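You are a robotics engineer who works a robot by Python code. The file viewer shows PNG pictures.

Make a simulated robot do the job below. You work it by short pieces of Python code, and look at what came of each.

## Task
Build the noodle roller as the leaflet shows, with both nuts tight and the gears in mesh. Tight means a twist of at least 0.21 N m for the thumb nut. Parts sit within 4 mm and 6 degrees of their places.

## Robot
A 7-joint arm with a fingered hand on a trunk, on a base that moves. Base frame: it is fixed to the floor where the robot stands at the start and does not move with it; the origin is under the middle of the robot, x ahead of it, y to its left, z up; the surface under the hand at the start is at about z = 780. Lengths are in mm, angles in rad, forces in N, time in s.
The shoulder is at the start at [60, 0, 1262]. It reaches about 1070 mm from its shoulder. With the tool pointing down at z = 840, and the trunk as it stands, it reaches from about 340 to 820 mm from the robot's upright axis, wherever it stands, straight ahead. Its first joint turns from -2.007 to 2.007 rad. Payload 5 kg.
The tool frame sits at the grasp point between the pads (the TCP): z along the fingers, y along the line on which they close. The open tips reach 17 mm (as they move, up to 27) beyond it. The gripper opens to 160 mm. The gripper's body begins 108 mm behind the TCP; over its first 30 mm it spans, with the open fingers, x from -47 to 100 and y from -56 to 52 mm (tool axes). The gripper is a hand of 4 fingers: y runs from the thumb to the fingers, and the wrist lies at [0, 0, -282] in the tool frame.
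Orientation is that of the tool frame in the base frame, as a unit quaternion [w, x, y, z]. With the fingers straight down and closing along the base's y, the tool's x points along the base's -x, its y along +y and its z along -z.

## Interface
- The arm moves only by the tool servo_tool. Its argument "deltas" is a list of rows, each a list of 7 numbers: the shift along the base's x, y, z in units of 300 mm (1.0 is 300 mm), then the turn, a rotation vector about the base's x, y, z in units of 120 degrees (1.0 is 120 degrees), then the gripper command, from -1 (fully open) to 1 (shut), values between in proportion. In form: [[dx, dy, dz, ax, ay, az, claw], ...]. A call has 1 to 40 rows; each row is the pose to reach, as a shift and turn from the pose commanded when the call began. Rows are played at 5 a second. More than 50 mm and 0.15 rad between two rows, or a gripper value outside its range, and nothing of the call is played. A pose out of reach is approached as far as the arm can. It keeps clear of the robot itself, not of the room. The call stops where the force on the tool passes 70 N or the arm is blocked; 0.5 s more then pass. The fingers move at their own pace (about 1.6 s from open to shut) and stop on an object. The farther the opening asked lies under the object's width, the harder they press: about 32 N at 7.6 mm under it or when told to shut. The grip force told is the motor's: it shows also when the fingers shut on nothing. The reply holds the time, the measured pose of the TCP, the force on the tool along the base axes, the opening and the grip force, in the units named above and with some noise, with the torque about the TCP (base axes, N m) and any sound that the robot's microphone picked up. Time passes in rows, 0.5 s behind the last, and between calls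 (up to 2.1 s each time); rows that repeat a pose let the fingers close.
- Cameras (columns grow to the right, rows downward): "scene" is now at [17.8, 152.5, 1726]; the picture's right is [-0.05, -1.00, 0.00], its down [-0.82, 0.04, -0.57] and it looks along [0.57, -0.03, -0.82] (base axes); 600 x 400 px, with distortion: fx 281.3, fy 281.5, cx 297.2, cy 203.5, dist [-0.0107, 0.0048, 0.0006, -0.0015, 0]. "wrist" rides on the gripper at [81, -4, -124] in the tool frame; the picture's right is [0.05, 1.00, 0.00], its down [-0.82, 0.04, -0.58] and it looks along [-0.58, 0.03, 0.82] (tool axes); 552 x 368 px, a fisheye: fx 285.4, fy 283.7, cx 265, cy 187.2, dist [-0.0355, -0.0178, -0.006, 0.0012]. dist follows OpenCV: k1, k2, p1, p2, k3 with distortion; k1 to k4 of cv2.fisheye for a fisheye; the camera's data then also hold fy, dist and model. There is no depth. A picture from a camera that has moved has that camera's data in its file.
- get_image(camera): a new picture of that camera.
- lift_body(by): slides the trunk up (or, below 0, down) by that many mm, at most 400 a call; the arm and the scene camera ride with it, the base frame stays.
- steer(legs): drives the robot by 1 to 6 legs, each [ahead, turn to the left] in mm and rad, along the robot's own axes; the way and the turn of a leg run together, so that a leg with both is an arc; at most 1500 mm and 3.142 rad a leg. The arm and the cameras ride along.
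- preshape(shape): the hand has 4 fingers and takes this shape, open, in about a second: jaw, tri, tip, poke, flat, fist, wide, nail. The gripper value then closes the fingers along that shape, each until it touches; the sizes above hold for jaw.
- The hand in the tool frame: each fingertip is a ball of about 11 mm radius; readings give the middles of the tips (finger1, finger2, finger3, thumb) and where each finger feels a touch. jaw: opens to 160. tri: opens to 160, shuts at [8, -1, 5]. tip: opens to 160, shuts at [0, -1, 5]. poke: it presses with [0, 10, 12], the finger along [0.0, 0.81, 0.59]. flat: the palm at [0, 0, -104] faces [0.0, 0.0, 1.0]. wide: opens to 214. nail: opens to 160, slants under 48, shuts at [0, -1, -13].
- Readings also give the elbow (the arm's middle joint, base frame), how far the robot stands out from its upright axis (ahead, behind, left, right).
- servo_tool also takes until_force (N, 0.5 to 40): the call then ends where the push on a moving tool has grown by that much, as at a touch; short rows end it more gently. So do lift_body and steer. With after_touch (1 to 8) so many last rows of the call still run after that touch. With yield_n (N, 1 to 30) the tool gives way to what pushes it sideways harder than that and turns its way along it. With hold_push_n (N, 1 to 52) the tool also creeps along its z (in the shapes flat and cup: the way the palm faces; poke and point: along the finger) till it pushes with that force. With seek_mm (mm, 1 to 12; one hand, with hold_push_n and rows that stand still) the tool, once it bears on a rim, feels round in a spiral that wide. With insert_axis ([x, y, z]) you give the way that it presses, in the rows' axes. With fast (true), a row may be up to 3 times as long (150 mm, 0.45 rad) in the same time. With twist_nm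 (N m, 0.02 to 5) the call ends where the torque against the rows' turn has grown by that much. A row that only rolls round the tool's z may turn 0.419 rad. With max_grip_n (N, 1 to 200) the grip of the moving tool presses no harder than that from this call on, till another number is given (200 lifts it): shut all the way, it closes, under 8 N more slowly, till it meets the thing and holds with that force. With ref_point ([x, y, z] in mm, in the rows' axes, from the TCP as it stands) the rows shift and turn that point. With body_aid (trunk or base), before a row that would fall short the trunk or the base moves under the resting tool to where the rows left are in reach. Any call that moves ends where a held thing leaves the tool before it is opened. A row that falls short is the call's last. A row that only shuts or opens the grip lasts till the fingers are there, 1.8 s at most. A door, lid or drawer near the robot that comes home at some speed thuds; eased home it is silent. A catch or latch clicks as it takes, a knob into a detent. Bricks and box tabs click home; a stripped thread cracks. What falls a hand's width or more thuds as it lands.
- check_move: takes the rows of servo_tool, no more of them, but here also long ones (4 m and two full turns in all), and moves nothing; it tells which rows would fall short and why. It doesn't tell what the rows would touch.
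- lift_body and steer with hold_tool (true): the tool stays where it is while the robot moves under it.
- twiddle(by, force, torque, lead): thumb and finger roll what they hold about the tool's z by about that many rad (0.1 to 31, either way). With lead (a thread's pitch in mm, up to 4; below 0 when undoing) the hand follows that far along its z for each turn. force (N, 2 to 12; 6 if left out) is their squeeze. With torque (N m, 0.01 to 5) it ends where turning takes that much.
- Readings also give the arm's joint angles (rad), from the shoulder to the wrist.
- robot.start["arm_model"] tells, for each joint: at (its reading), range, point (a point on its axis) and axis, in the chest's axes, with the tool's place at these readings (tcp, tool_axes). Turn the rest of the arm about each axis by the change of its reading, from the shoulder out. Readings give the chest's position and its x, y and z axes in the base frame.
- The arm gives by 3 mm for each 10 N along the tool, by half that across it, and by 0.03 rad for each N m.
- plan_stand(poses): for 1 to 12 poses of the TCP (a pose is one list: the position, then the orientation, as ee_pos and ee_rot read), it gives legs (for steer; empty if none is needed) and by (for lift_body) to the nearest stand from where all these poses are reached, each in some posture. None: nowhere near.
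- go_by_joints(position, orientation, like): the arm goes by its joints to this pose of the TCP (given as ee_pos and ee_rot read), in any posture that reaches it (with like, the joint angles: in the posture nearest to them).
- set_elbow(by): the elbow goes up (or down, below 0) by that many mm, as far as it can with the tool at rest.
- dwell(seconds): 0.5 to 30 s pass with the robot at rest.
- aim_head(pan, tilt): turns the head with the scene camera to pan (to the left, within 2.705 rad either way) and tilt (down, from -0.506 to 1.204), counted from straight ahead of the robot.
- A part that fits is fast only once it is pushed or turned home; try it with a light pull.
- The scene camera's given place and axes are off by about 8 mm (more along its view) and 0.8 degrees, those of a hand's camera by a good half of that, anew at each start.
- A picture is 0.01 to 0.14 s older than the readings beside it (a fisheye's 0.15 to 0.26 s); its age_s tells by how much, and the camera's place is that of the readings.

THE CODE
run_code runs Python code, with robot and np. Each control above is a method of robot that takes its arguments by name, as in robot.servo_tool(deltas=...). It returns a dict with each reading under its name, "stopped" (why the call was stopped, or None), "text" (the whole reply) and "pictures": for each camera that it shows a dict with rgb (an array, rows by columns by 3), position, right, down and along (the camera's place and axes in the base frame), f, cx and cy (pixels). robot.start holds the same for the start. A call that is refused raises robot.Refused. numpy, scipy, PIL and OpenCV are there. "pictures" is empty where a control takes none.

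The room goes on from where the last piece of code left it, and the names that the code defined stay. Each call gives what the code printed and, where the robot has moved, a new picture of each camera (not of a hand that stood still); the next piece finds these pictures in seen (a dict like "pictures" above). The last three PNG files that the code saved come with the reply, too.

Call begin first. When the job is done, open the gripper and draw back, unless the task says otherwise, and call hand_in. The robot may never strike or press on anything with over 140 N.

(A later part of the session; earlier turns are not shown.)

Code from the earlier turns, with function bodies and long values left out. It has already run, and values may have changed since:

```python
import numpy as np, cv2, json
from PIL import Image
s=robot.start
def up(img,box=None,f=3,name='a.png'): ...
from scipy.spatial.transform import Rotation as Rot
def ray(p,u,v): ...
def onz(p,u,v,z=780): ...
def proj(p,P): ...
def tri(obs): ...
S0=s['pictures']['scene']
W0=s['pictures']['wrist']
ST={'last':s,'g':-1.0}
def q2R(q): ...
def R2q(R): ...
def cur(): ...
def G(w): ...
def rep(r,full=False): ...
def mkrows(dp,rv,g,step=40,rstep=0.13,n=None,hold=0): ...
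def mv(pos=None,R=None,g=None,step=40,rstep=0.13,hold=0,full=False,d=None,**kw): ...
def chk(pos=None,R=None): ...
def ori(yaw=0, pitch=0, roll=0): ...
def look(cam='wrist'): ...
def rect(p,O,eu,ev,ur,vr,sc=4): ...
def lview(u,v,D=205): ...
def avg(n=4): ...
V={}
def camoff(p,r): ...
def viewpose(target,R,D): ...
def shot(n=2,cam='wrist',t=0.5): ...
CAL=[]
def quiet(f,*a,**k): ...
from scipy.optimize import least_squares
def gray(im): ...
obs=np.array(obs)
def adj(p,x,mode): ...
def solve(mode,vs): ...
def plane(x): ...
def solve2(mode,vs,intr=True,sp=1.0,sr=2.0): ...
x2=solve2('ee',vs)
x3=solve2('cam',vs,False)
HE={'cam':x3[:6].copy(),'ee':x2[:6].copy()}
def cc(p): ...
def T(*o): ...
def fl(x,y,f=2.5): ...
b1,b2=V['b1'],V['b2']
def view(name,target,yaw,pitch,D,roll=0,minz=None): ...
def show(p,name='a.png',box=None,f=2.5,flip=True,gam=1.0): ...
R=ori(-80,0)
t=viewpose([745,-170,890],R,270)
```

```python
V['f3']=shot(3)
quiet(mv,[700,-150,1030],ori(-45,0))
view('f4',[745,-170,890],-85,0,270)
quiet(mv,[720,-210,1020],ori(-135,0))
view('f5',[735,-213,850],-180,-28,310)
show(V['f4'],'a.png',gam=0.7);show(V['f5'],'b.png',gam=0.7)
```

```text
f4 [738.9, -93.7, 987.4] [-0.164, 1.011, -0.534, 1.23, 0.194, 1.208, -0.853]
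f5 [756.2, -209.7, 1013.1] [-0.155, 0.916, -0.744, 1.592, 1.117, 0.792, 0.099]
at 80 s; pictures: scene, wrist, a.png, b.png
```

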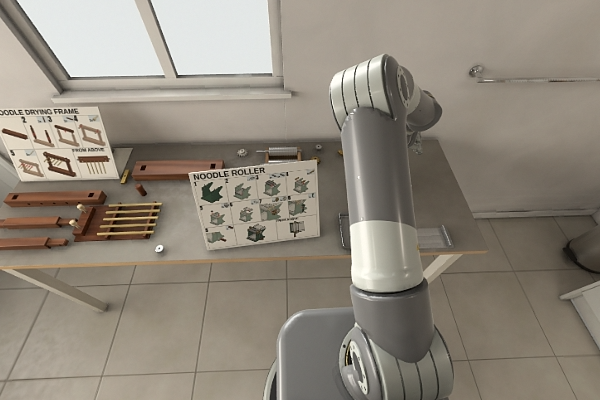

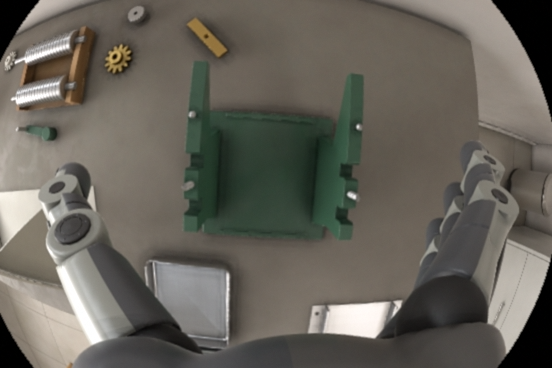

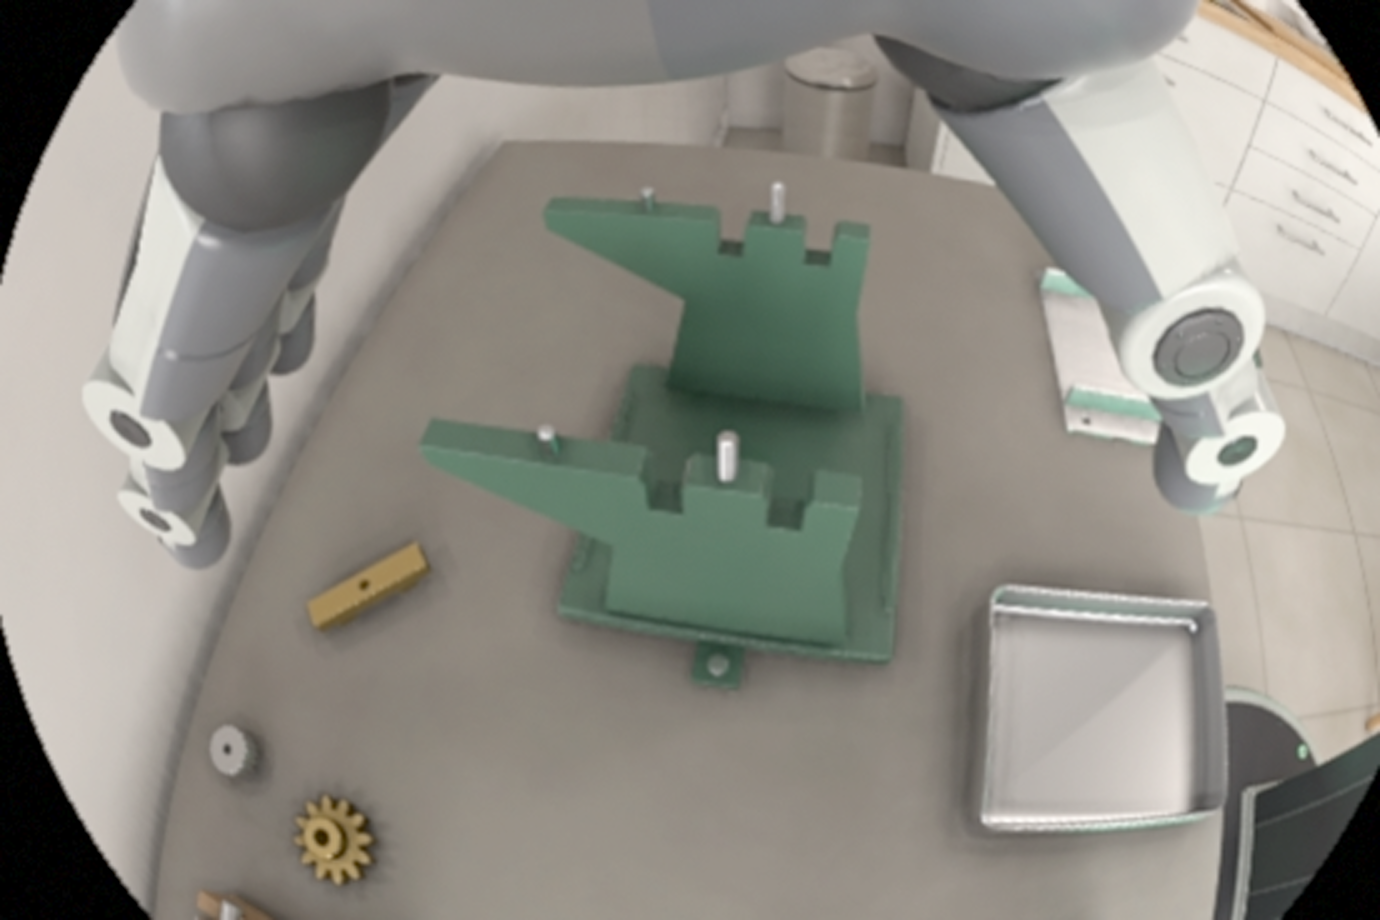

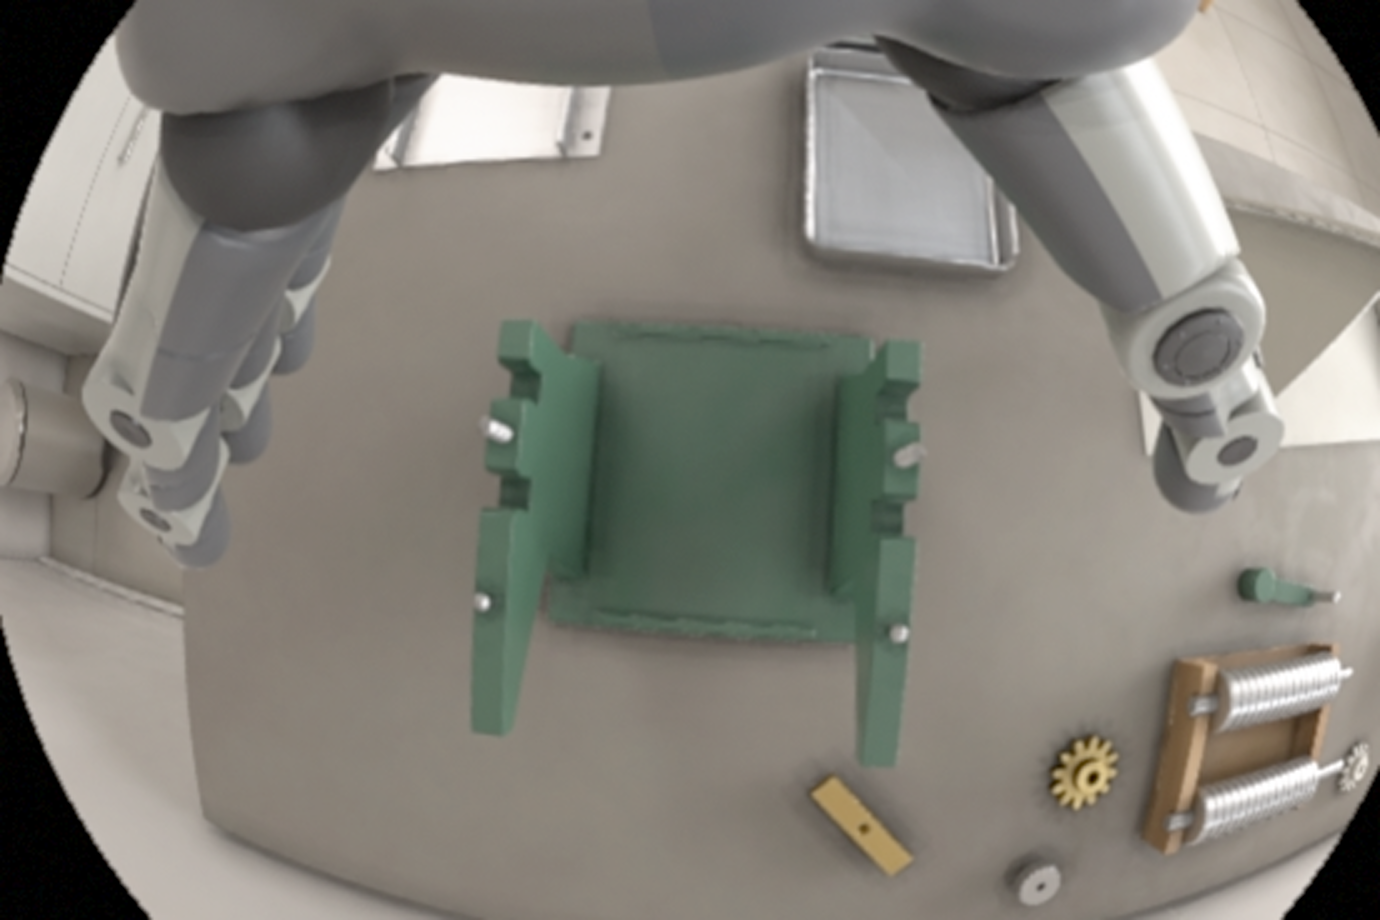

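```python
quiet(mv,[700,-280,1020],ori(-225,0))
view('f6',[740,-260,880],-270,5,270)
quiet(mv,[600,-300,1020],ori(-270,0))
view('t1',[535,-100,795],-270,-10,270)
view('c1',[495,-372,785],-270,-10,240)
show(V['f6'],'a.png',gam=0.7);show(V['t1'],'b.png',gam=0.8);show(V['c1'],'c.png',gam=0.9)
```

```text
f6 [746.0, -341.4, 971.9] [0.286, 1.475, -1.094, 0.456, 0.593, 1.827, 1.862]
t1 [539.5, -152.9, 903.2] [-0.691, 1.311, -1.187, 1.963, 1.068, 1.129, 1.681]
c1 [498.8, -415.4, 861.7] [-0.063, 1.415, -1.127, 1.662, 1.138, 1.107, 1.309]
at 91 s; pictures: scene, wrist, a.png, b.png, c.png
```

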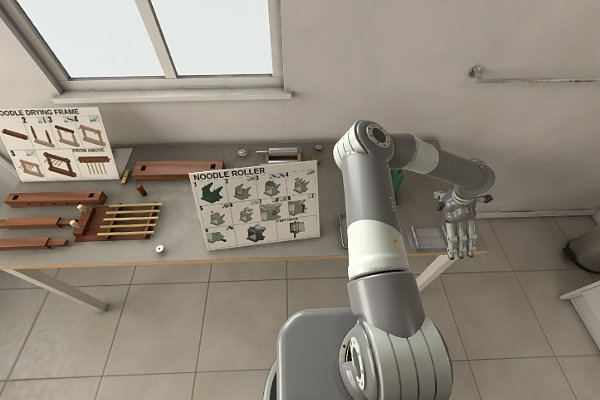

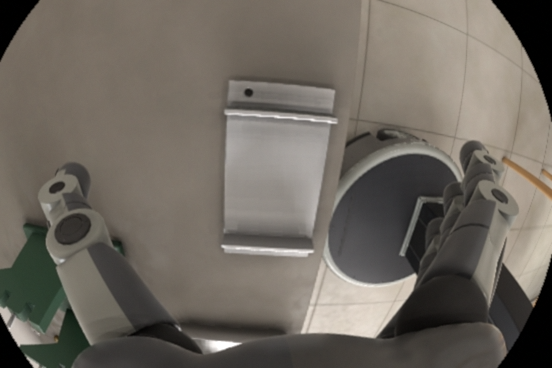

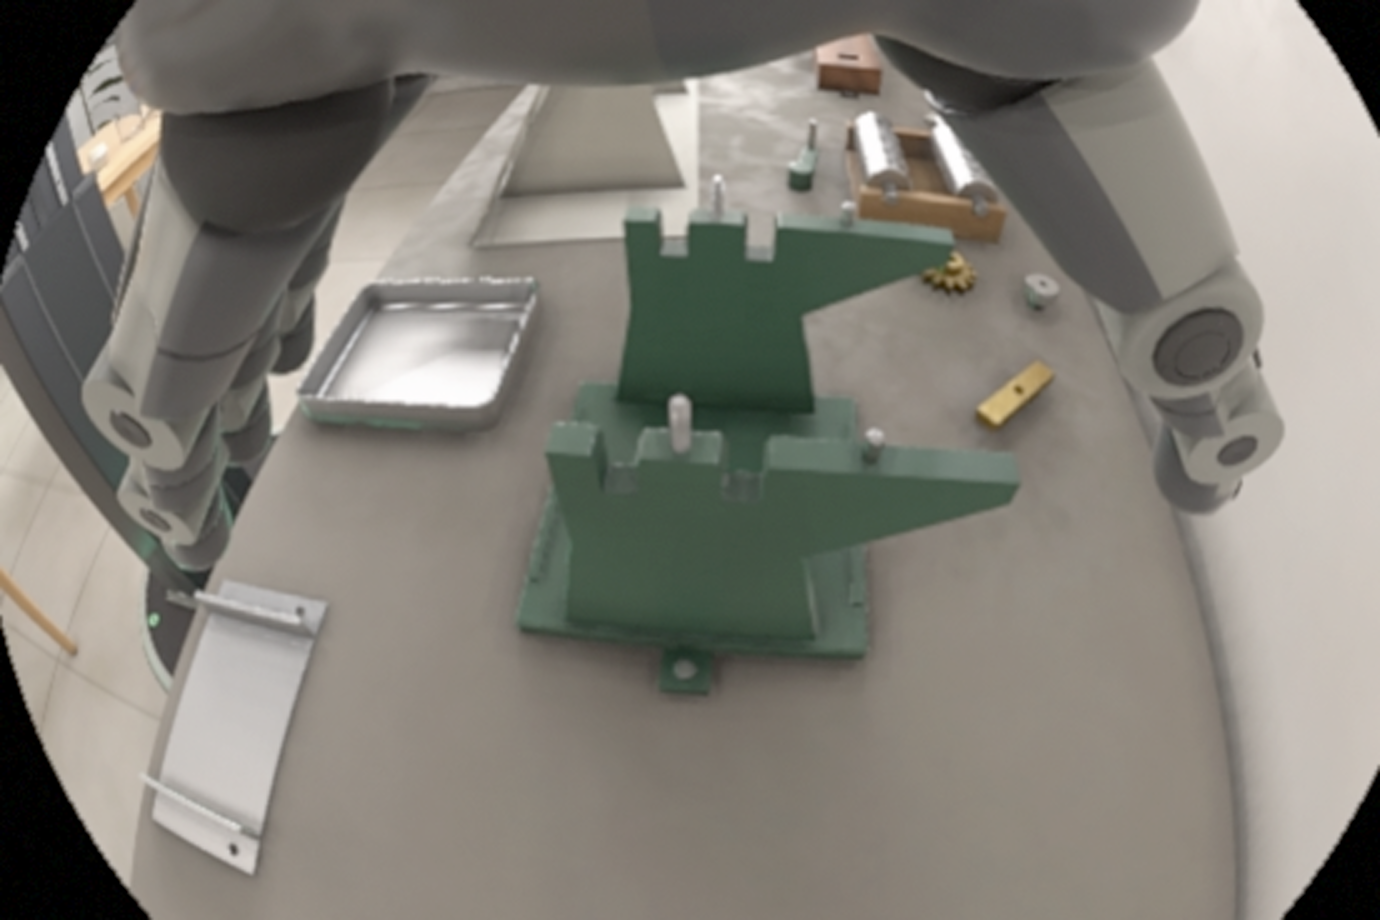

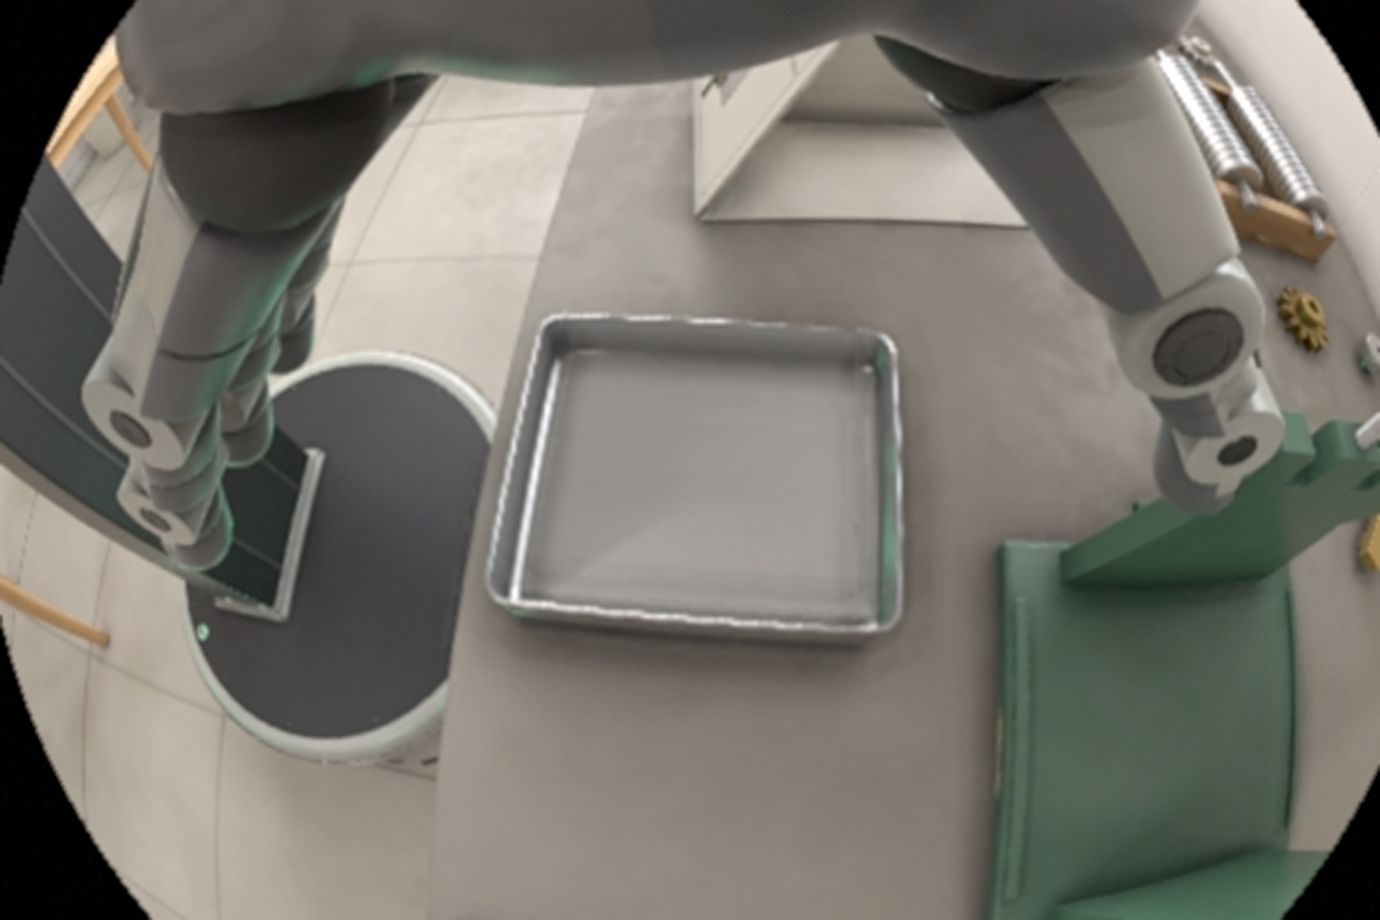

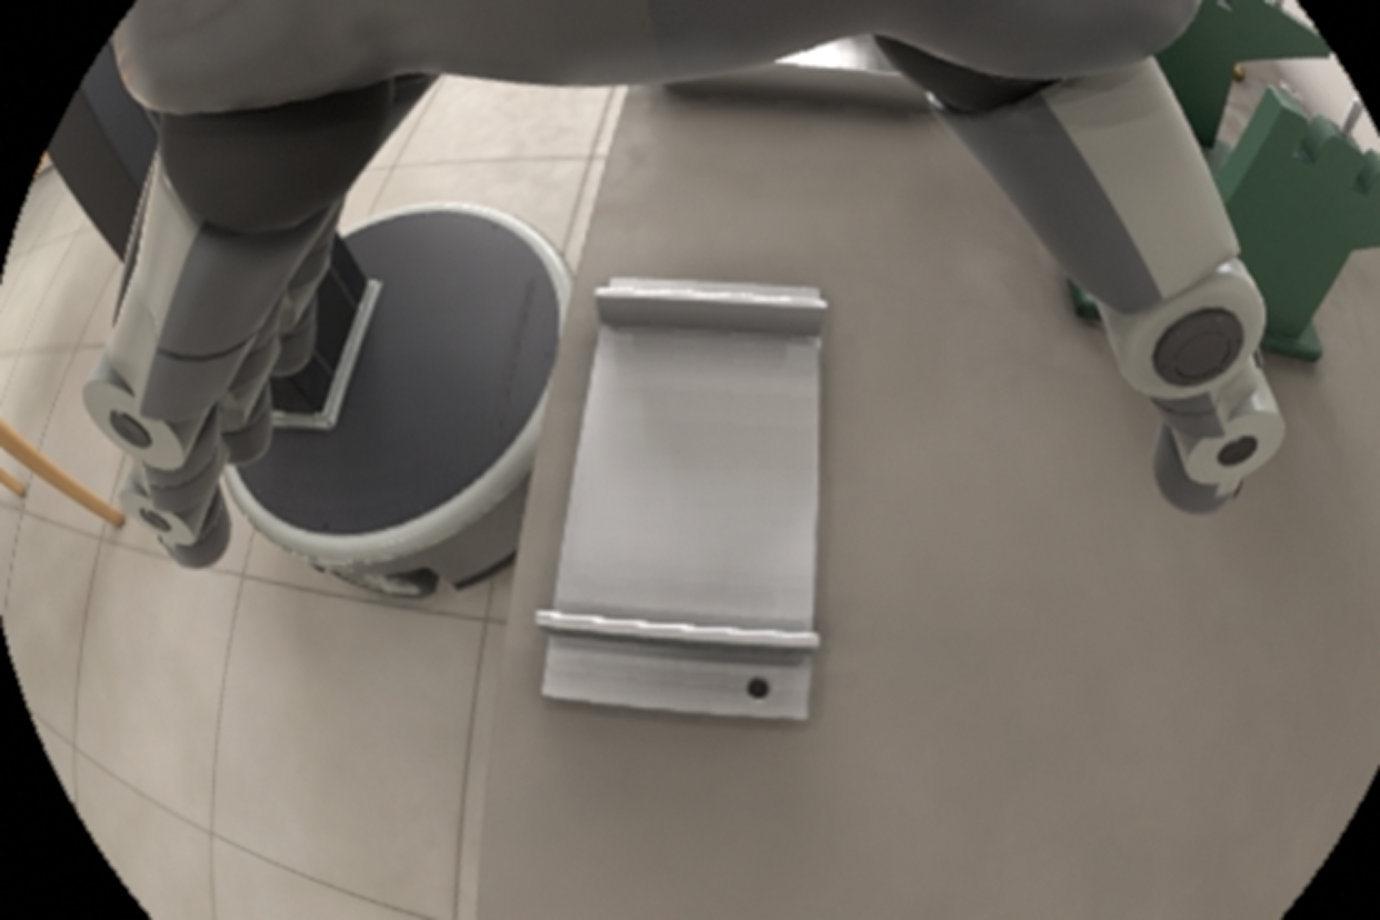

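```python
PT={
'caphole':dict(f2=(580,138),f4=(364,585),f5=(865,828),f6=(1019,388)),
'nuthole':dict(f1=(452,211),f4=(227,749),f5=(1040,887),f6=(1043,284)),
'gearhole':dict(f1=(392,276),f4=(321,837),f5=(1093,778)),
'pinL':dict(f1=(545,213),f2=(514,193),f4=(546,432),f5=(899,634),f6=(847,206)),
'pinR':dict(f1=(908,231),f2=(937,215),f4=(648,192),f5=(482,602),f6=(875,436)),
'chR':dict(c1=(758,688),f6=(234,849)),
'chL':dict(f2=(873,888),f4=(1086,420),f5=(587,135),f6=(300,610)),
'pLo':dict(f1=(460,435),f2=(453,496),f4=(860,506),f5=(921,342),f6=(627,210)),
'pLi':dict(f1=(493,437),f2=(488,502),f4=(861,478),f5=(888,341),f6=(626,221)),
'pRi':dict(f1=(918,466),f2=(919,533),f4=(868,238),f5=(531,321),f6=(554,425)),
'pRo':dict(f1=(954,466),f2=(956,533),f4=(869,226),f5=(500,320),f6=(547,456)),
'aLo':dict(f1=(564,168),f2=(537,105),f4=(421,445),f5=(895,766),f6=(950,230)),
'aLi':dict(f1=(591,169),f2=(566,104),f4=(432,421),f5=(861,765),f6=(952,241)),
'aRi':dict(f1=(877,183),f2=(905,122),f4=(546,208),f5=(503,735),f6=(1016,455)),
'aRo':dict(f1=(904,184),f2=(935,123),f4=(551,199),f5=(472,732),f6=(1019,482)),
'studL':dict(f1=(496,295),f2=(468,344),f4=(728,437),f5=(916,452),f6=(718,178)),
'studR':dict(f1=(935,319),f2=(955,373),f4=(778,186),f5=(488,426),f6=(680,402)),
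}
for k,o in PT.items(): print(k,*T(*[(V[v],*fl(*uv)) for v,uv in o.items()]))
M0=np.array([[.0501,.9987,-.0007],[-.8151,.0405,-.5778],[-.577,.0295,.8162]]).T
def avgcam(p,dv):
    a=adj(p,np.zeros(6),'cam');b=adj(p,np.zeros(6),'ee');q=dict(p)
    q['position']=(a['position']+b['position'])/2
    M=Rot.from_matrix(np.array([np.array([z['right'],z['down'],z['along']]).T for z in(a,b)])).mean().as_matrix();q['right'],q['down'],q['along']=M.T
    return adj(q,dv,'cam')
fv=['f1','f2','f4','f5','f6','c1'];names=list(PT)
allv=CAL+[V[k] for k in fv];base=[avgcam(p,np.zeros(6)) for p in allv]
X0=np.array([T(*[(V[v],*fl(*uv)) for v,uv in PT[k].items()])[0] for k in names])
ks=[obs[obs[:,0]==vi] for vi in range(len(CAL))]
def res(x):
    P=plane(x);X=x[21:21+3*len(names)].reshape(-1,3)+X0;D=x[21+3*len(names):].reshape(-1,6);out=[]
    for j in range(len(allv)):
        q=adj(base[j],x[:6]+D[j],'cam')
        if j<len(CAL): k=ks[j];out.append((proj(q,P[k[:,1].astype(int)])-k[:,2:]).ravel()/0.3)
        else:
            v=fv[j-len(CAL)];ii=[i for i,k in enumerate(names) if v in PT[k]]
            out.append((proj(q,X[ii])-np.array([fl(*PT[names[i]][v]) for i in ii])).ravel()/0.5)
    out.append((D/np.array([.5,.5,.5,1,1,1])).ravel());return np.concatenate(out)
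x0=np.zeros(21+3*len(names)+6*len(allv));x0[:21]=x3[:21]
r=least_squares(res,x0,loss='soft_l1',f_scale=2);print('HE',r.x[:6]);XF=dict(zip(names,r.x[21:21+3*len(names)].reshape(-1,3)+X0));DV=r.x[21+3*len(names):].reshape(-1,6);print(DV[len(CAL):])
for k in names: print(k,XF[k])
cov=np.linalg.pinv(r.jac.T@r.jac);print(np.sqrt(np.diag(cov))[:6])
HEA=r.x[:6].copy()
```

```text
caphole [ 930.73 -119.68  797.91] [0.1, 0.3, 1.0, 0.8]
nuthole [982.65  -2.58 802.8 ] [1.1, 0.8, 1.0, 0.4]
gearhole [909.    19.51 802.53] [1.2, 1.0, 1.1]
pinL [ 799.6  -142.3   929.71] [0.4, 0.6, 0.7, 1.0, 0.8]
pinR [ 797.15 -287.32  929.44] [0.4, 0.6, 0.8, 0.4, 0.1]
chR [ 517.04 -450.64  780.96] [0.1, 0.1]
chL [ 522.   -305.13  784.29] [0.5, 0.6, 0.9, 0.4]
pLo [ 694.06 -135.11  918.61] [0.9, 0.6, 0.4, 0.5, 1.2]
pLi [ 694.25 -146.88  918.21] [1.0, 0.7, 0.7, 0.9, 1.0]
pRi [ 691.92 -280.39  918.62] [0.6, 0.2, 0.6, 0.7, 0.3]
pRo [ 691.98 -292.78  917.74] [1.2, 0.3, 0.9, 1.4, 0.4]
aLo [ 851.93 -137.28  918.85] [0.6, 0.3, 0.5, 0.8, 0.6]
aLi [ 851.23 -149.56  918.91] [0.5, 0.5, 1.2, 1.2, 0.9]
aRi [ 849.03 -282.59  918.98] [0.3, 0.6, 0.9, 0.6, 1.2]
aRo [ 849.71 -294.55  918.56] [1.0, 0.8, 1.2, 0.5, 0.6]
studL [ 738.22 -141.47  939.91] [0.6, 0.3, 0.4, 1.1, 0.2]
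studR [ 736.05 -286.24  938.96] [0.5, 0.5, 0.6, 0.4, 0.2]
HE [-4.88  1.85 -6.27  1.6   4.36 -7.13]
[[-0.19 -0.33 -0.05  0.22  0.43 -0.94]
 [ 0.02 -0.06  0.22  0.14  0.04  0.35]
 [ 0.13  0.25  0.13 -0.7  -0.07 -0.07]
 [-0.32 -0.11 -0.4   0.53 -0.42  0.72]
 [ 0.    0.02  0.05 -0.31  0.28  0.09]
 [ 0.01  0.05  0.02 -0.05  0.01 -0.  ]]
caphole [ 930.85 -119.67  797.88]
nuthole [983.07  -2.25 802.44]
gearhole [909.5   20.06 801.87]
pinL [ 799.82 -142.23  929.46]
pinR [ 797.22 -287.38  929.25]
chR [ 517.16 -450.79  781.17]
chL [ 522.08 -304.98  784.41]
pLo [ 694.05 -135.01  918.81]
pLi [ 694.07 -146.83  918.09]
pRi [ 691.71 -280.37  918.37]
pRo [ 691.94 -292.78  917.6 ]
aLo [ 851.99 -137.24  918.62]
aLi [ 851.55 -149.51  918.38]
aRi [ 849.28 -282.57  918.44]
aRo [ 849.69 -294.54  918.46]
studL [ 738.23 -141.39  939.65]
studR [ 736.03 -286.36  938.82]
[0.24 0.28 1.12 0.59 0.64 1.09]
at 91 s; pictures: none, as the robot has not moved
```

```python
def cc(p):
    if p['model']!='fisheye' or p.get('corr'): return p
    q=avgcam(p,HEA) if 'r' in p else adj(p,HEA+np.array([0,0,-0.5,0,0,0.8]),'cam')
    q['corr']=True;return q
FY=-0.85;FO=np.array([737.1,-213.9,0]);RF=Rot.from_euler('z',FY,degrees=True);fx,fy_,fz=RF.as_matrix().T
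def F2W(p): return FO+RF.apply(p)
def W2F(p): return RF.inv().apply(np.array(p)-FO)
def grid(p,O,eu_,ev_,ur,vr,sc=6,step=10,gam=0.75,lines=True):
    im=rect(cc(p),np.array(O,float),np.array(eu_,float),np.array(ev_,float),ur,vr,sc);im=(255*(im/255.)**gam).astype(np.uint8);ov=im.copy()
    for u in np.arange(np.ceil(ur[0]/step)*step,ur[1],step):
        x=int(round((u-ur[0])*sc))
        if lines: cv2.line(ov,(x,0),(x,im.shape[0]),(255,255,0),1)
        cv2.line(im,(x,0),(x,6),(255,0,0),1)
    for v in np.arange(np.ceil(vr[0]/step)*step,vr[1],step):
        y=int(round((vr[1]-v)*sc))
        if lines: cv2.line(ov,(0,y),(im.shape[1],y),(255,255,0),1)
        cv2.line(im,(0,y),(6,y),(255,0,0),1)
    im=cv2.addWeighted(im,0.75,ov,0.25,0)
    ls=step*(1 if step*sc>=40 else 2)
    for u in np.arange(np.ceil(ur[0]/ls)*ls,ur[1],ls): cv2.putText(im,'%g'%u,(int((u-ur[0])*sc)-12,18),0,0.42,(255,0,0),1,cv2.LINE_AA)
    for v in np.arange(np.ceil(vr[0]/ls)*ls,vr[1],ls): cv2.putText(im,'%g'%v,(6,int((vr[1]-v)*sc)+4),0,0.42,(255,0,0),1,cv2.LINE_AA)
    return im
def save(im,name): Image.fromarray(np.ascontiguousarray(im)).save(name)
def hs(*ims):
    h=max(i.shape[0] for i in ims);return np.hstack([np.pad(i,((0,h-i.shape[0]),(0,4),(0,0))) for i in ims])
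def vs_(*ims):
    w=max(i.shape[1] for i in ims);return np.vstack([np.pad(i,((0,4),(0,w-i.shape[1]),(0,0))) for i in ims])
save(vs_(grid(V['f6'],F2W([0,66.5,0]),fx,fz,(-90,125),(870,950)),grid(V['f6'],F2W([0,-78.5,0]),fx,fz,(-90,125),(870,950))),'a.png')
save(hs(grid(V['f6'],F2W([0,66.5,0]),fx,fz,(-95,95),(770,900),4),grid(V['f2'],F2W([0,0,790]),fx,fy_,(-95,95),(-95,95),4)),'b.png')
ex,ey,ez=np.eye(3)
save(hs(grid(V['t1'],[0,0,805],ex,ey,(445,625),(-180,-20),4),grid(V['f4'],[0,0,805],ex,ey,(445,625),(-180,-20),4)),'c.png')
```

```text
at 91 s; pictures: a.png, b.png, c.png
```

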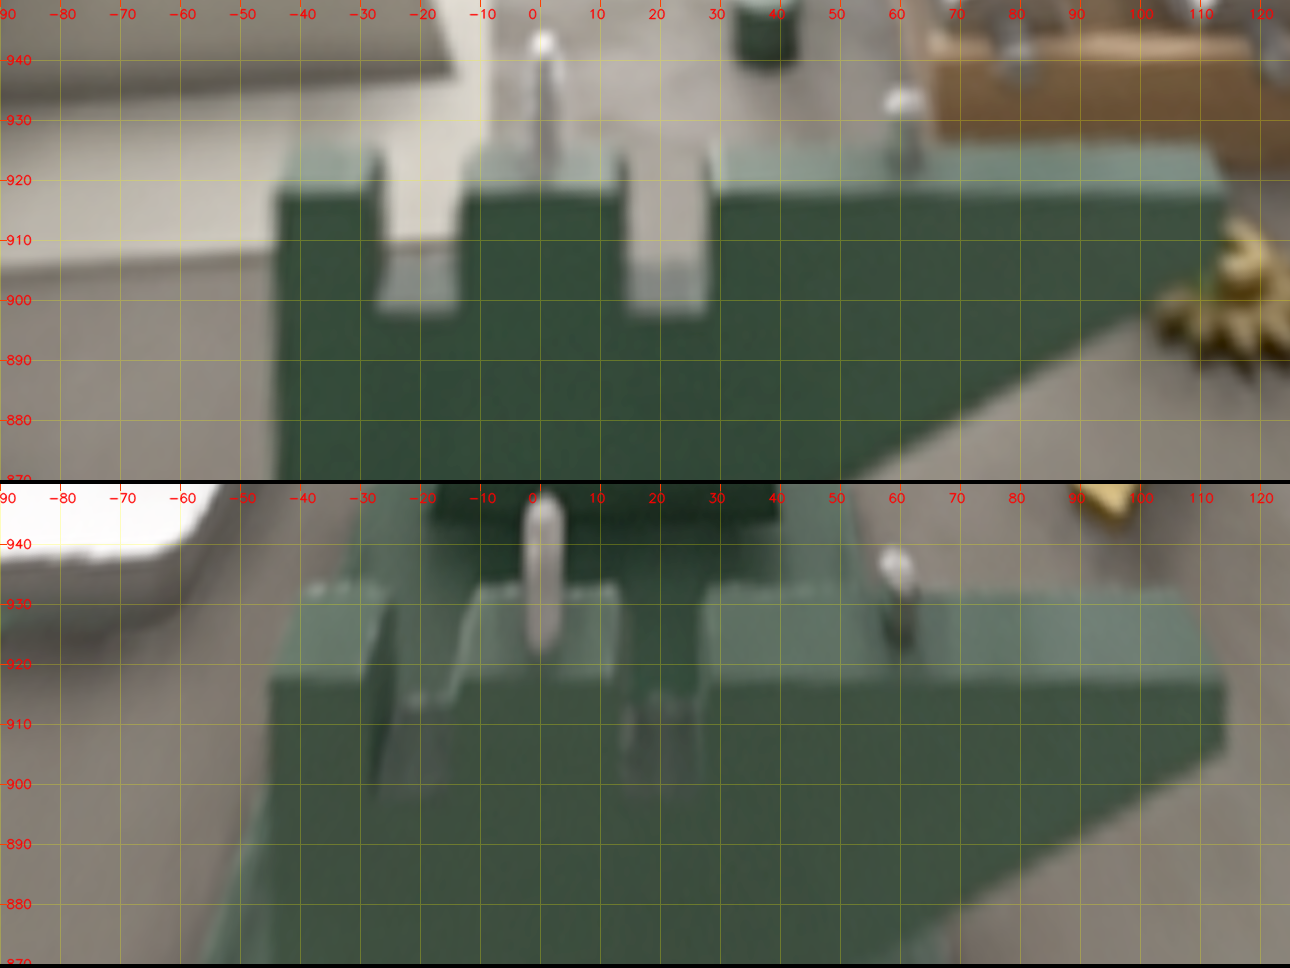

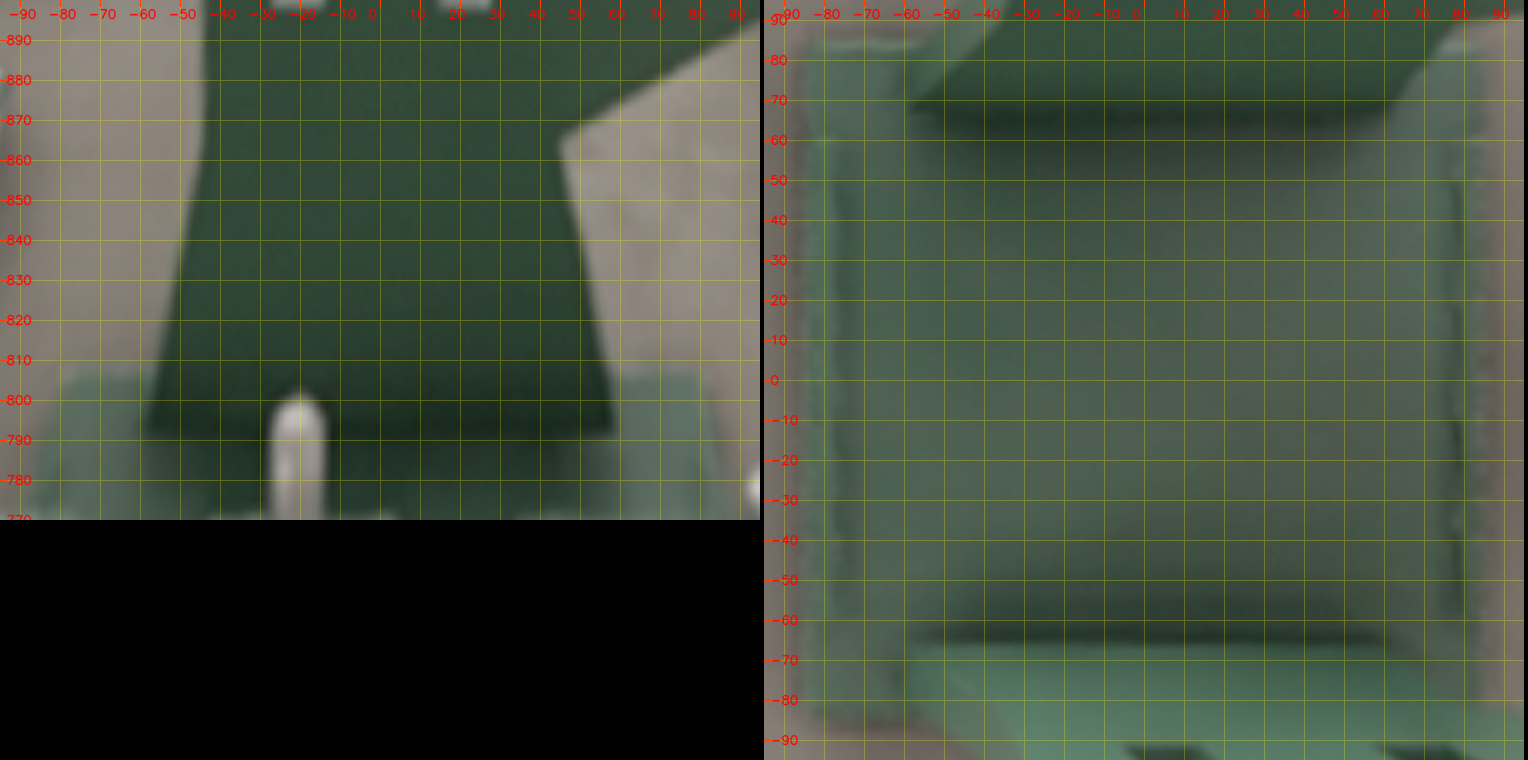

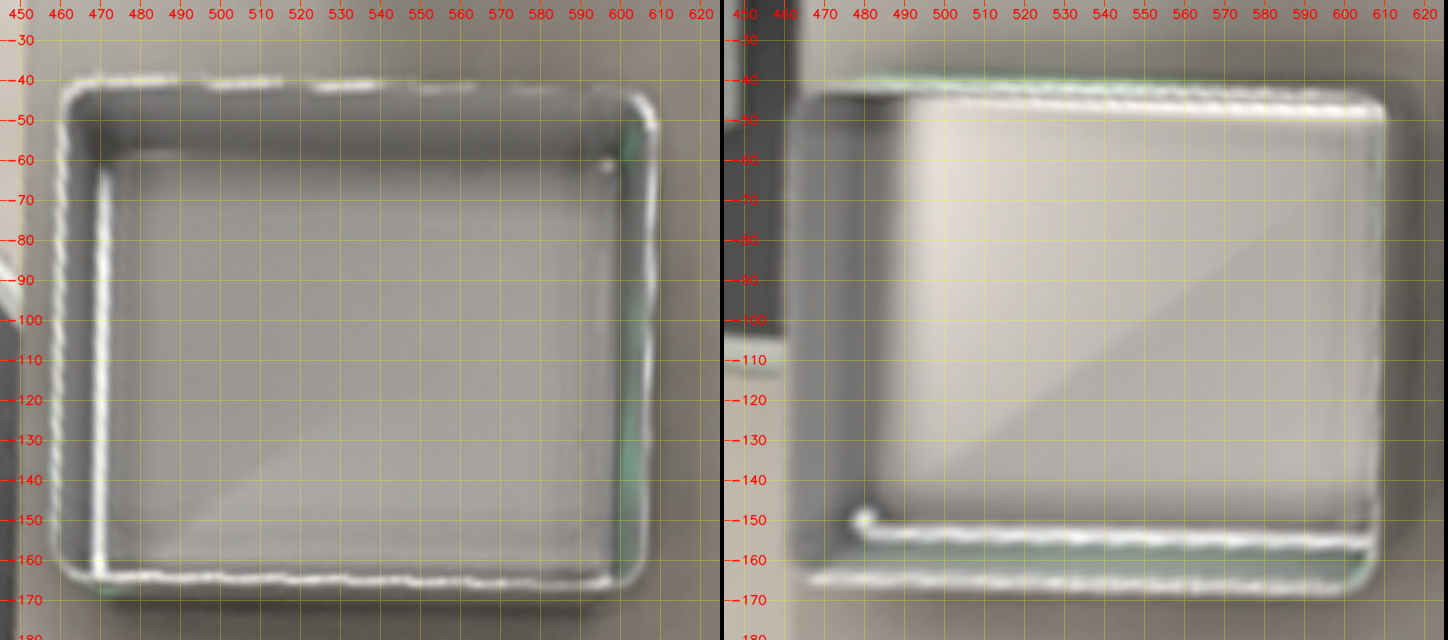

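```python
def est(p=None):
    # best estimate of the tool pose: mean of the pose reading and the camera's pose
    if p is None:
        r=robot.dwell(seconds=0.5);ST['last']=r;p=look();p['r']=r
    R=q2R(p['r']['ee_rot']);Mc=np.array([p['right'],p['down'],p['along']]).T;Rc=Rot.from_matrix(Mc@np.linalg.inv(M0))
    Rm=Rot.concatenate([R,Rc]).mean()
    pc=p['position']-Rc.apply([82.3,-3.8,-124.1])
    return (np.array(p['r']['ee_pos'])+pc)/2,Rm
def fine(pos,R,n=2,tol=0.4,verbose=True,**kw):
    pos=np.array(pos,float)
    for i in range(n):
        p0,R0=est();dp=pos-p0;rv=(R*R0.inv()).as_rotvec()
        if np.linalg.norm(dp)<tol and np.linalg.norm(rv)<0.004: break
        r=robot.servo_tool(deltas=mkrows(dp,rv,ST['g'],step=25,hold=1),**kw);ST['last']=r
        if r['stopped'] or 'out of reach' in r['text']: rep(r);break
    p0,R0=est()
    if verbose: print('at',p0,'err',p0-pos,'roterr(mrad)',(R0*R.inv()).as_rotvec()*1000,'F',ST['last'].get('mean force'))
    return p0,R0
Rt=ori(90-1.1)
quiet(mv,[520,-300,930],Rt)
rep(robot.preshape(shape='jaw'));ST['g']=-1
quiet(mv,[534.3,-103.5,900],Rt)
fine([534.3,-103.5,835],Rt)
p=shot();V['t2']=p;print(p['r']['fingertips'])
save(grid(p,[0,0,806],ex,ey,(425,645),(-180,-20),5),'a.png')
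```

```text
t 93.0 pos [517.7, -297.3, 931.1] q [0.001, -0.699, 0.716, -0.004] F [-0.5, -0.3, 0.1] T [-0.01, 0.01, -0.01] w 159.8 gf 0.0 STOP: None
at [ 534.3  -103.37  835.25] err [-0.    0.13  0.25] roterr(mrad) [-7.86 -0.07 -5.5 ] F [-0.24, -0.45, 0.07]
[[30.1, 91.2, 5.8], [0.3, 91.5, 5.9], [-29.7, 90.6, 5.6], [-0.6, -93.6, 4.5]]
at 98 s; pictures: scene, wrist, a.png
```

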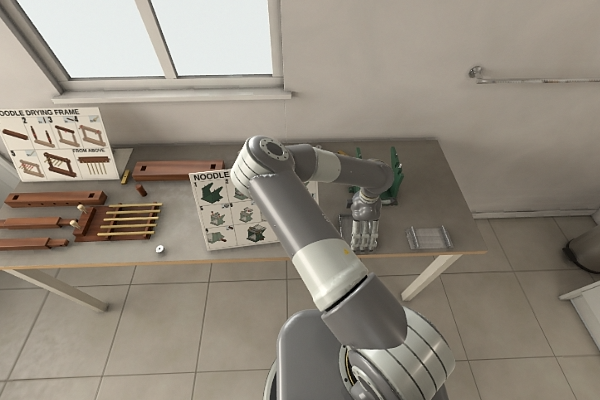

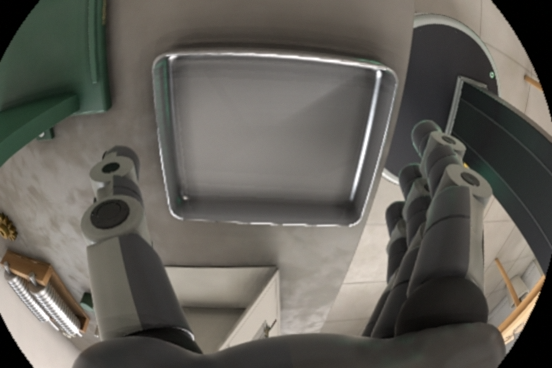

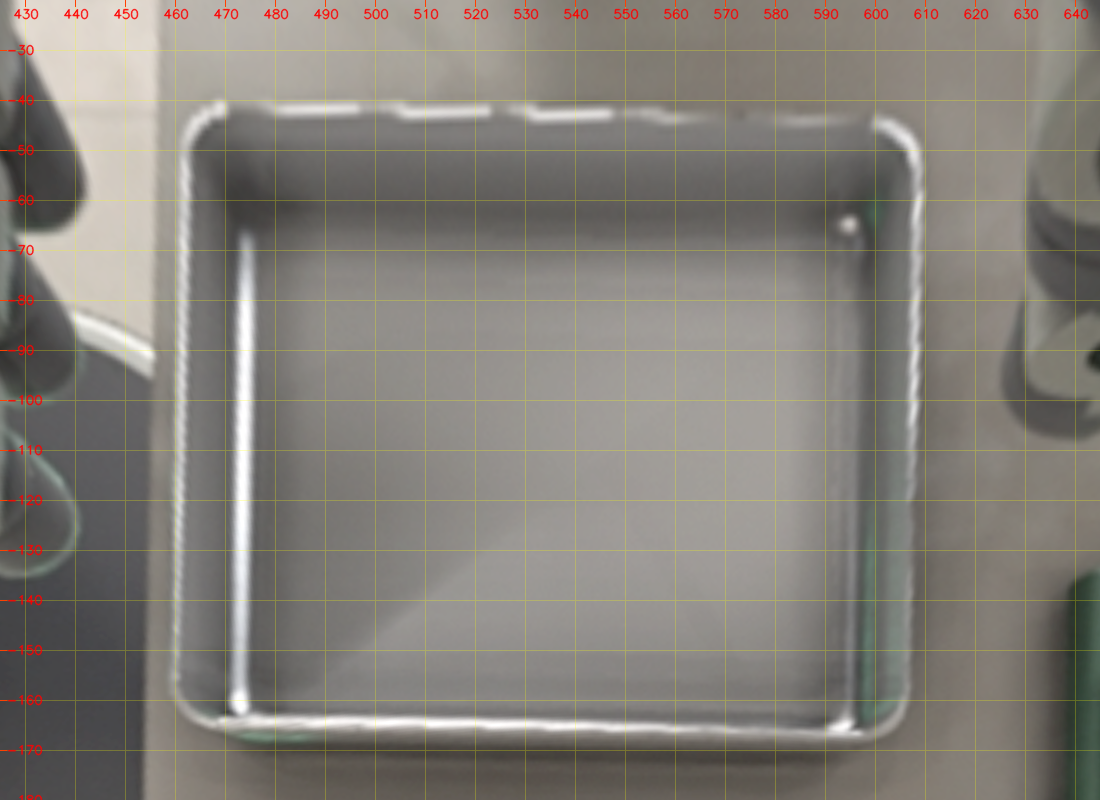

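```python
def gd(d,F=4,step=5,**kw):
    # guarded shift
    d=np.array(d,float);return rep(robot.servo_tool(deltas=mkrows(d,np.zeros(3),ST['g'],step=step),until_force=F,**kw))
def grip(g,F=None,n=2,**kw):
    ST['g']=g
    if F is not None: kw['max_grip_n']=F
    r=rep(robot.servo_tool(deltas=[[0,0,0,0,0,0,g]]*n,**kw));print('   tips',r['fingertips'],{k:v for k,v in r.items() if 'touch' in k});return r
def rep(r,full=False):
    ST['last']=r
    print('t',r['clock'],'pos',r['ee_pos'],'F',r['ft_force'],'T',r['torque'],'w',r['grip_width'],'gf',r['gripper_force'],'STOP:' ,r['stopped'])
    ex={k:v for k,v in r.items() if k not in s and k not in('text',"joints allow a turn about the tool's z of")}
    if ex: print('   extra',ex)
    if full: print(r['text'])
    return r
r=gd([-1,-0.5,-33],4)
if not r['stopped']:
    grip(1,18,n=3)
    mv(d=[0,0,25],step=8,hold=3)
```

```text
t 99.7 pos [532.6, -104.3, 801.8] F [-0.2, -0.3, -0.2] T [0.03, -0.03, 0.02] w 159.6 gf 0.1 STOP: None
t 101.1 pos [532.6, -104.3, 801.8] F [0.1, 0.0, 0.5] T [0.01, -0.1, -0.02] w 147.3 gf 17.8 STOP: None
   extra {'mean force': [0.04, 0.01, 0.18], 'touch': [[30.3, 73.7, 3.9], [0.3, 73.5, 3.1], [-29.5, 74.2, 2.9], [-0.2, -76.1, -4.0]]}
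   tips [[30.1, 83.4, 6.5], [0.4, 82.1, 6.2], [-29.5, 83.0, 6.1], [-0.1, -86.4, 4.3]] {'touch': [[30.3, 73.7, 3.9], [0.3, 73.5, 3.1], [-29.5, 74.2, 2.9], [-0.2, -76.1, -4.0]]}
t 102.6 pos [532.1, -103.6, 827.2] F [0.4, -0.1, -1.3] T [-0.01, 0.02, 0.02] w 147.0 gf 17.9 STOP: None
   extra {'mean force': [-0.15, -0.03, -1.41], 'touch': [[29.7, 73.8, 4.0], [0.4, 74.5, 4.0], [-29.4, 75.5, 3.2], [-0.2, -75.6, -3.7]]}
at 103 s; pictures: scene, wrist
```

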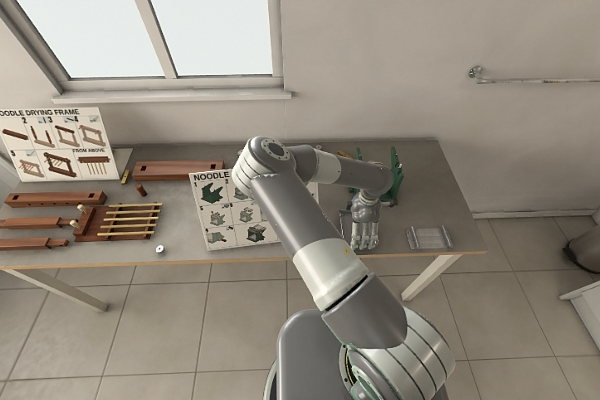

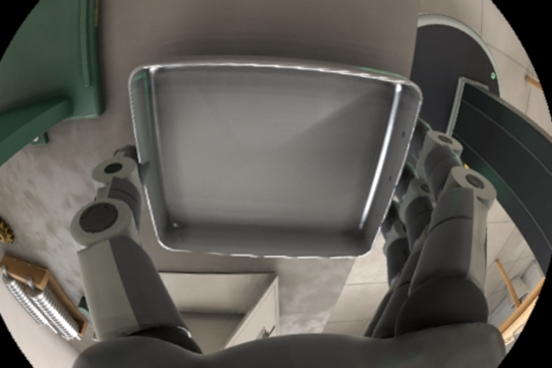

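```python
Rt=ori(90+FY)
quiet(mv,[535,-150,842],Rt,step=25)
quiet(mv,F2W([-150,0,842]),Rt,step=25)
P,Rr=fine(F2W([-150,0,842]),Rt)
p=shot();
save(hs(grid(p,F2W([0,0,P[2]+3.5]),fx,fy_,(-240,-50),(-80,80),5)),'a.png')
```

```text
at [ 587.1  -212.33  842.5 ] err [-0.02 -0.65  0.5 ] roterr(mrad) [-2.61  2.14 -0.81] F [-0.2, 0.19, -1.64]
at 108 s; pictures: scene, wrist, a.png
```

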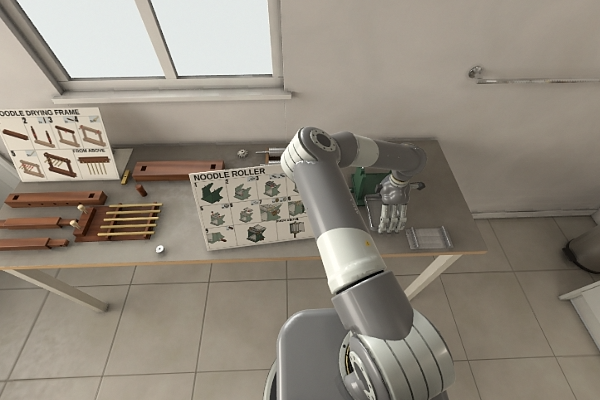

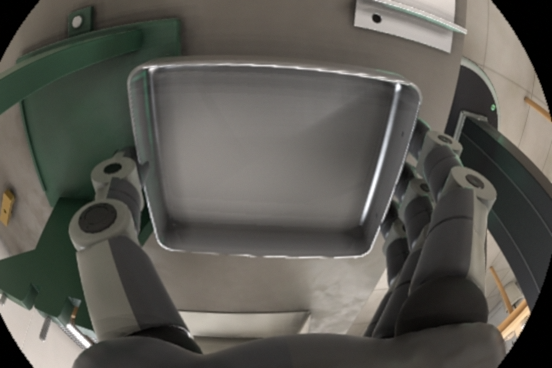

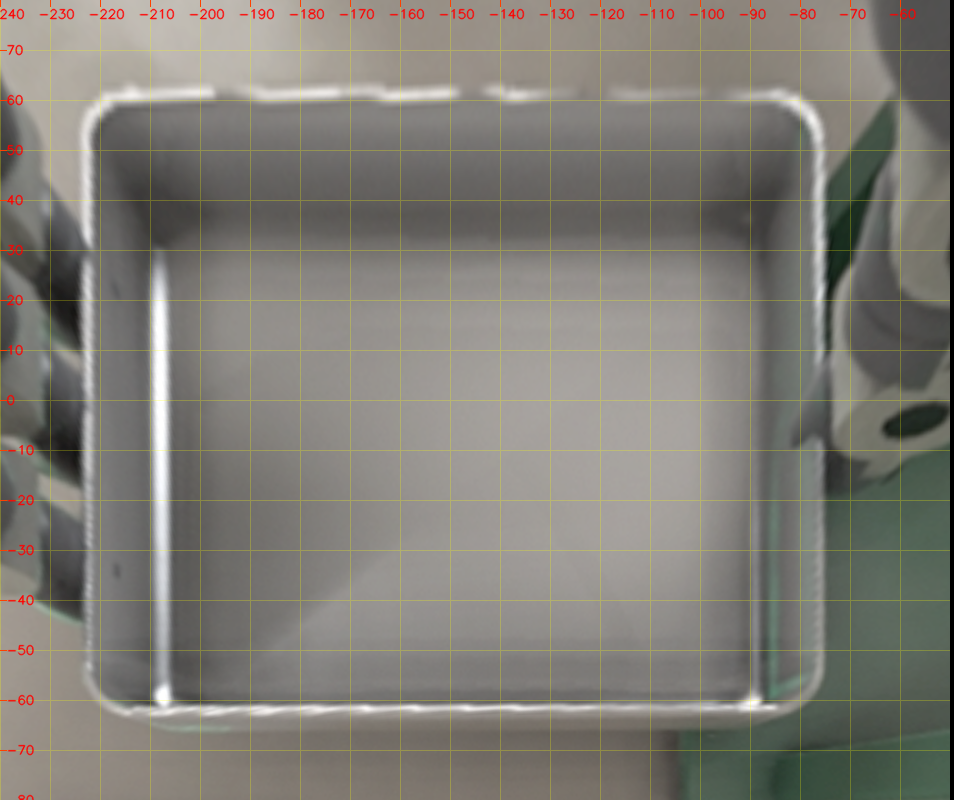

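```python
r=gd(F2W([-45,0.3,838])-P,4,step=10)
if not r['stopped']:
    P,Rr=fine(F2W([-45,0.3,836]),Rt,n=1)
    r=gd([0,0,-24],2.5,step=2)
    print(robot.dwell(seconds=1)['text'])
```

```text
t 112.3 pos [691.8, -214.8, 840.4] F [0.6, 0.2, -2.0] T [0.01, 0.02, -0.01] w 146.6 gf 18.5 STOP: None
   extra {'touch': [[30.0, 74.3, 4.4], [-0.1, 74.1, 3.5], [-29.5, 73.4, 2.4], [0.1, -76.4, -2.8]]}
at [ 692.16 -212.3   835.34] err [ 0.05  0.64 -0.66] roterr(mrad) [3.68 2.41 0.08] F [0.58, -0.29, -1.71]
t 116.8 pos [693.7, -213.4, 817.8] F [0.5, 0.6, 0.6] T [-0.08, 0.07, 0.02] w 146.7 gf 17.4 STOP: stopped in row 12: the force on the tool changed by as much as was asked; the commanded pose now lies on the row's line, as far along as the tool got
   extra {'touch': [[30.2, 73.6, 5.2], [-0.4, 73.2, 3.6], [-30.5, 74.3, 4.0], [0.1, -75.8, -4.1]], 'stopped in row 12': "the force on the tool changed by as much as was asked; the commanded pose now lies on the row's line, as far along as the tool got"}
clock: 117.8
ee_pos: [693.7, -213.4, 817.8]
ee_rot: [-0.001, -0.702, 0.712, 0.002]
ft_force: [0.1, 0.5, 0.0]
mean force: [0.55, 0.03, 0.11]
torque: [-0.09, 0.06, 0.04]
grip_width: 146.7
gripper_force: 18.0
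shape: jaw
fingertips: [[30.3, 81.7, 7.9], [0.8, 82.0, 6.7], [-30.6, 82.6, 6.6], [-0.8, -86.9, 4.7]]
touch: [[29.9, 72.7, 4.2], [0.6, 73.6, 3.9], [-29.8, 74.2, 3.5], [0.5, -76.4, -3.8]]
joint angles: [-0.223, 1.541, -1.101, 1.199, 0.974, 1.36, 1.85]
elbow: [447.3, 53.3, 1252.1]
trunk travel left (down, up): [-869.0, 121.0]
robot x, y, heading: [-0.5, -2.1, -0.0]
stands out: [797.0, 302.0, 345.0, 345.0]
chest position: [0.2, -0.5, 1258.3]
chest axes: [[1.0, 0.0, -0.0001], [0.0, 1.0, 0.0], [0.0001, 0.0, 1.0]]
head pan, tilt: [-0.052, 0.965]
at 118 s; pictures: scene, wrist
```

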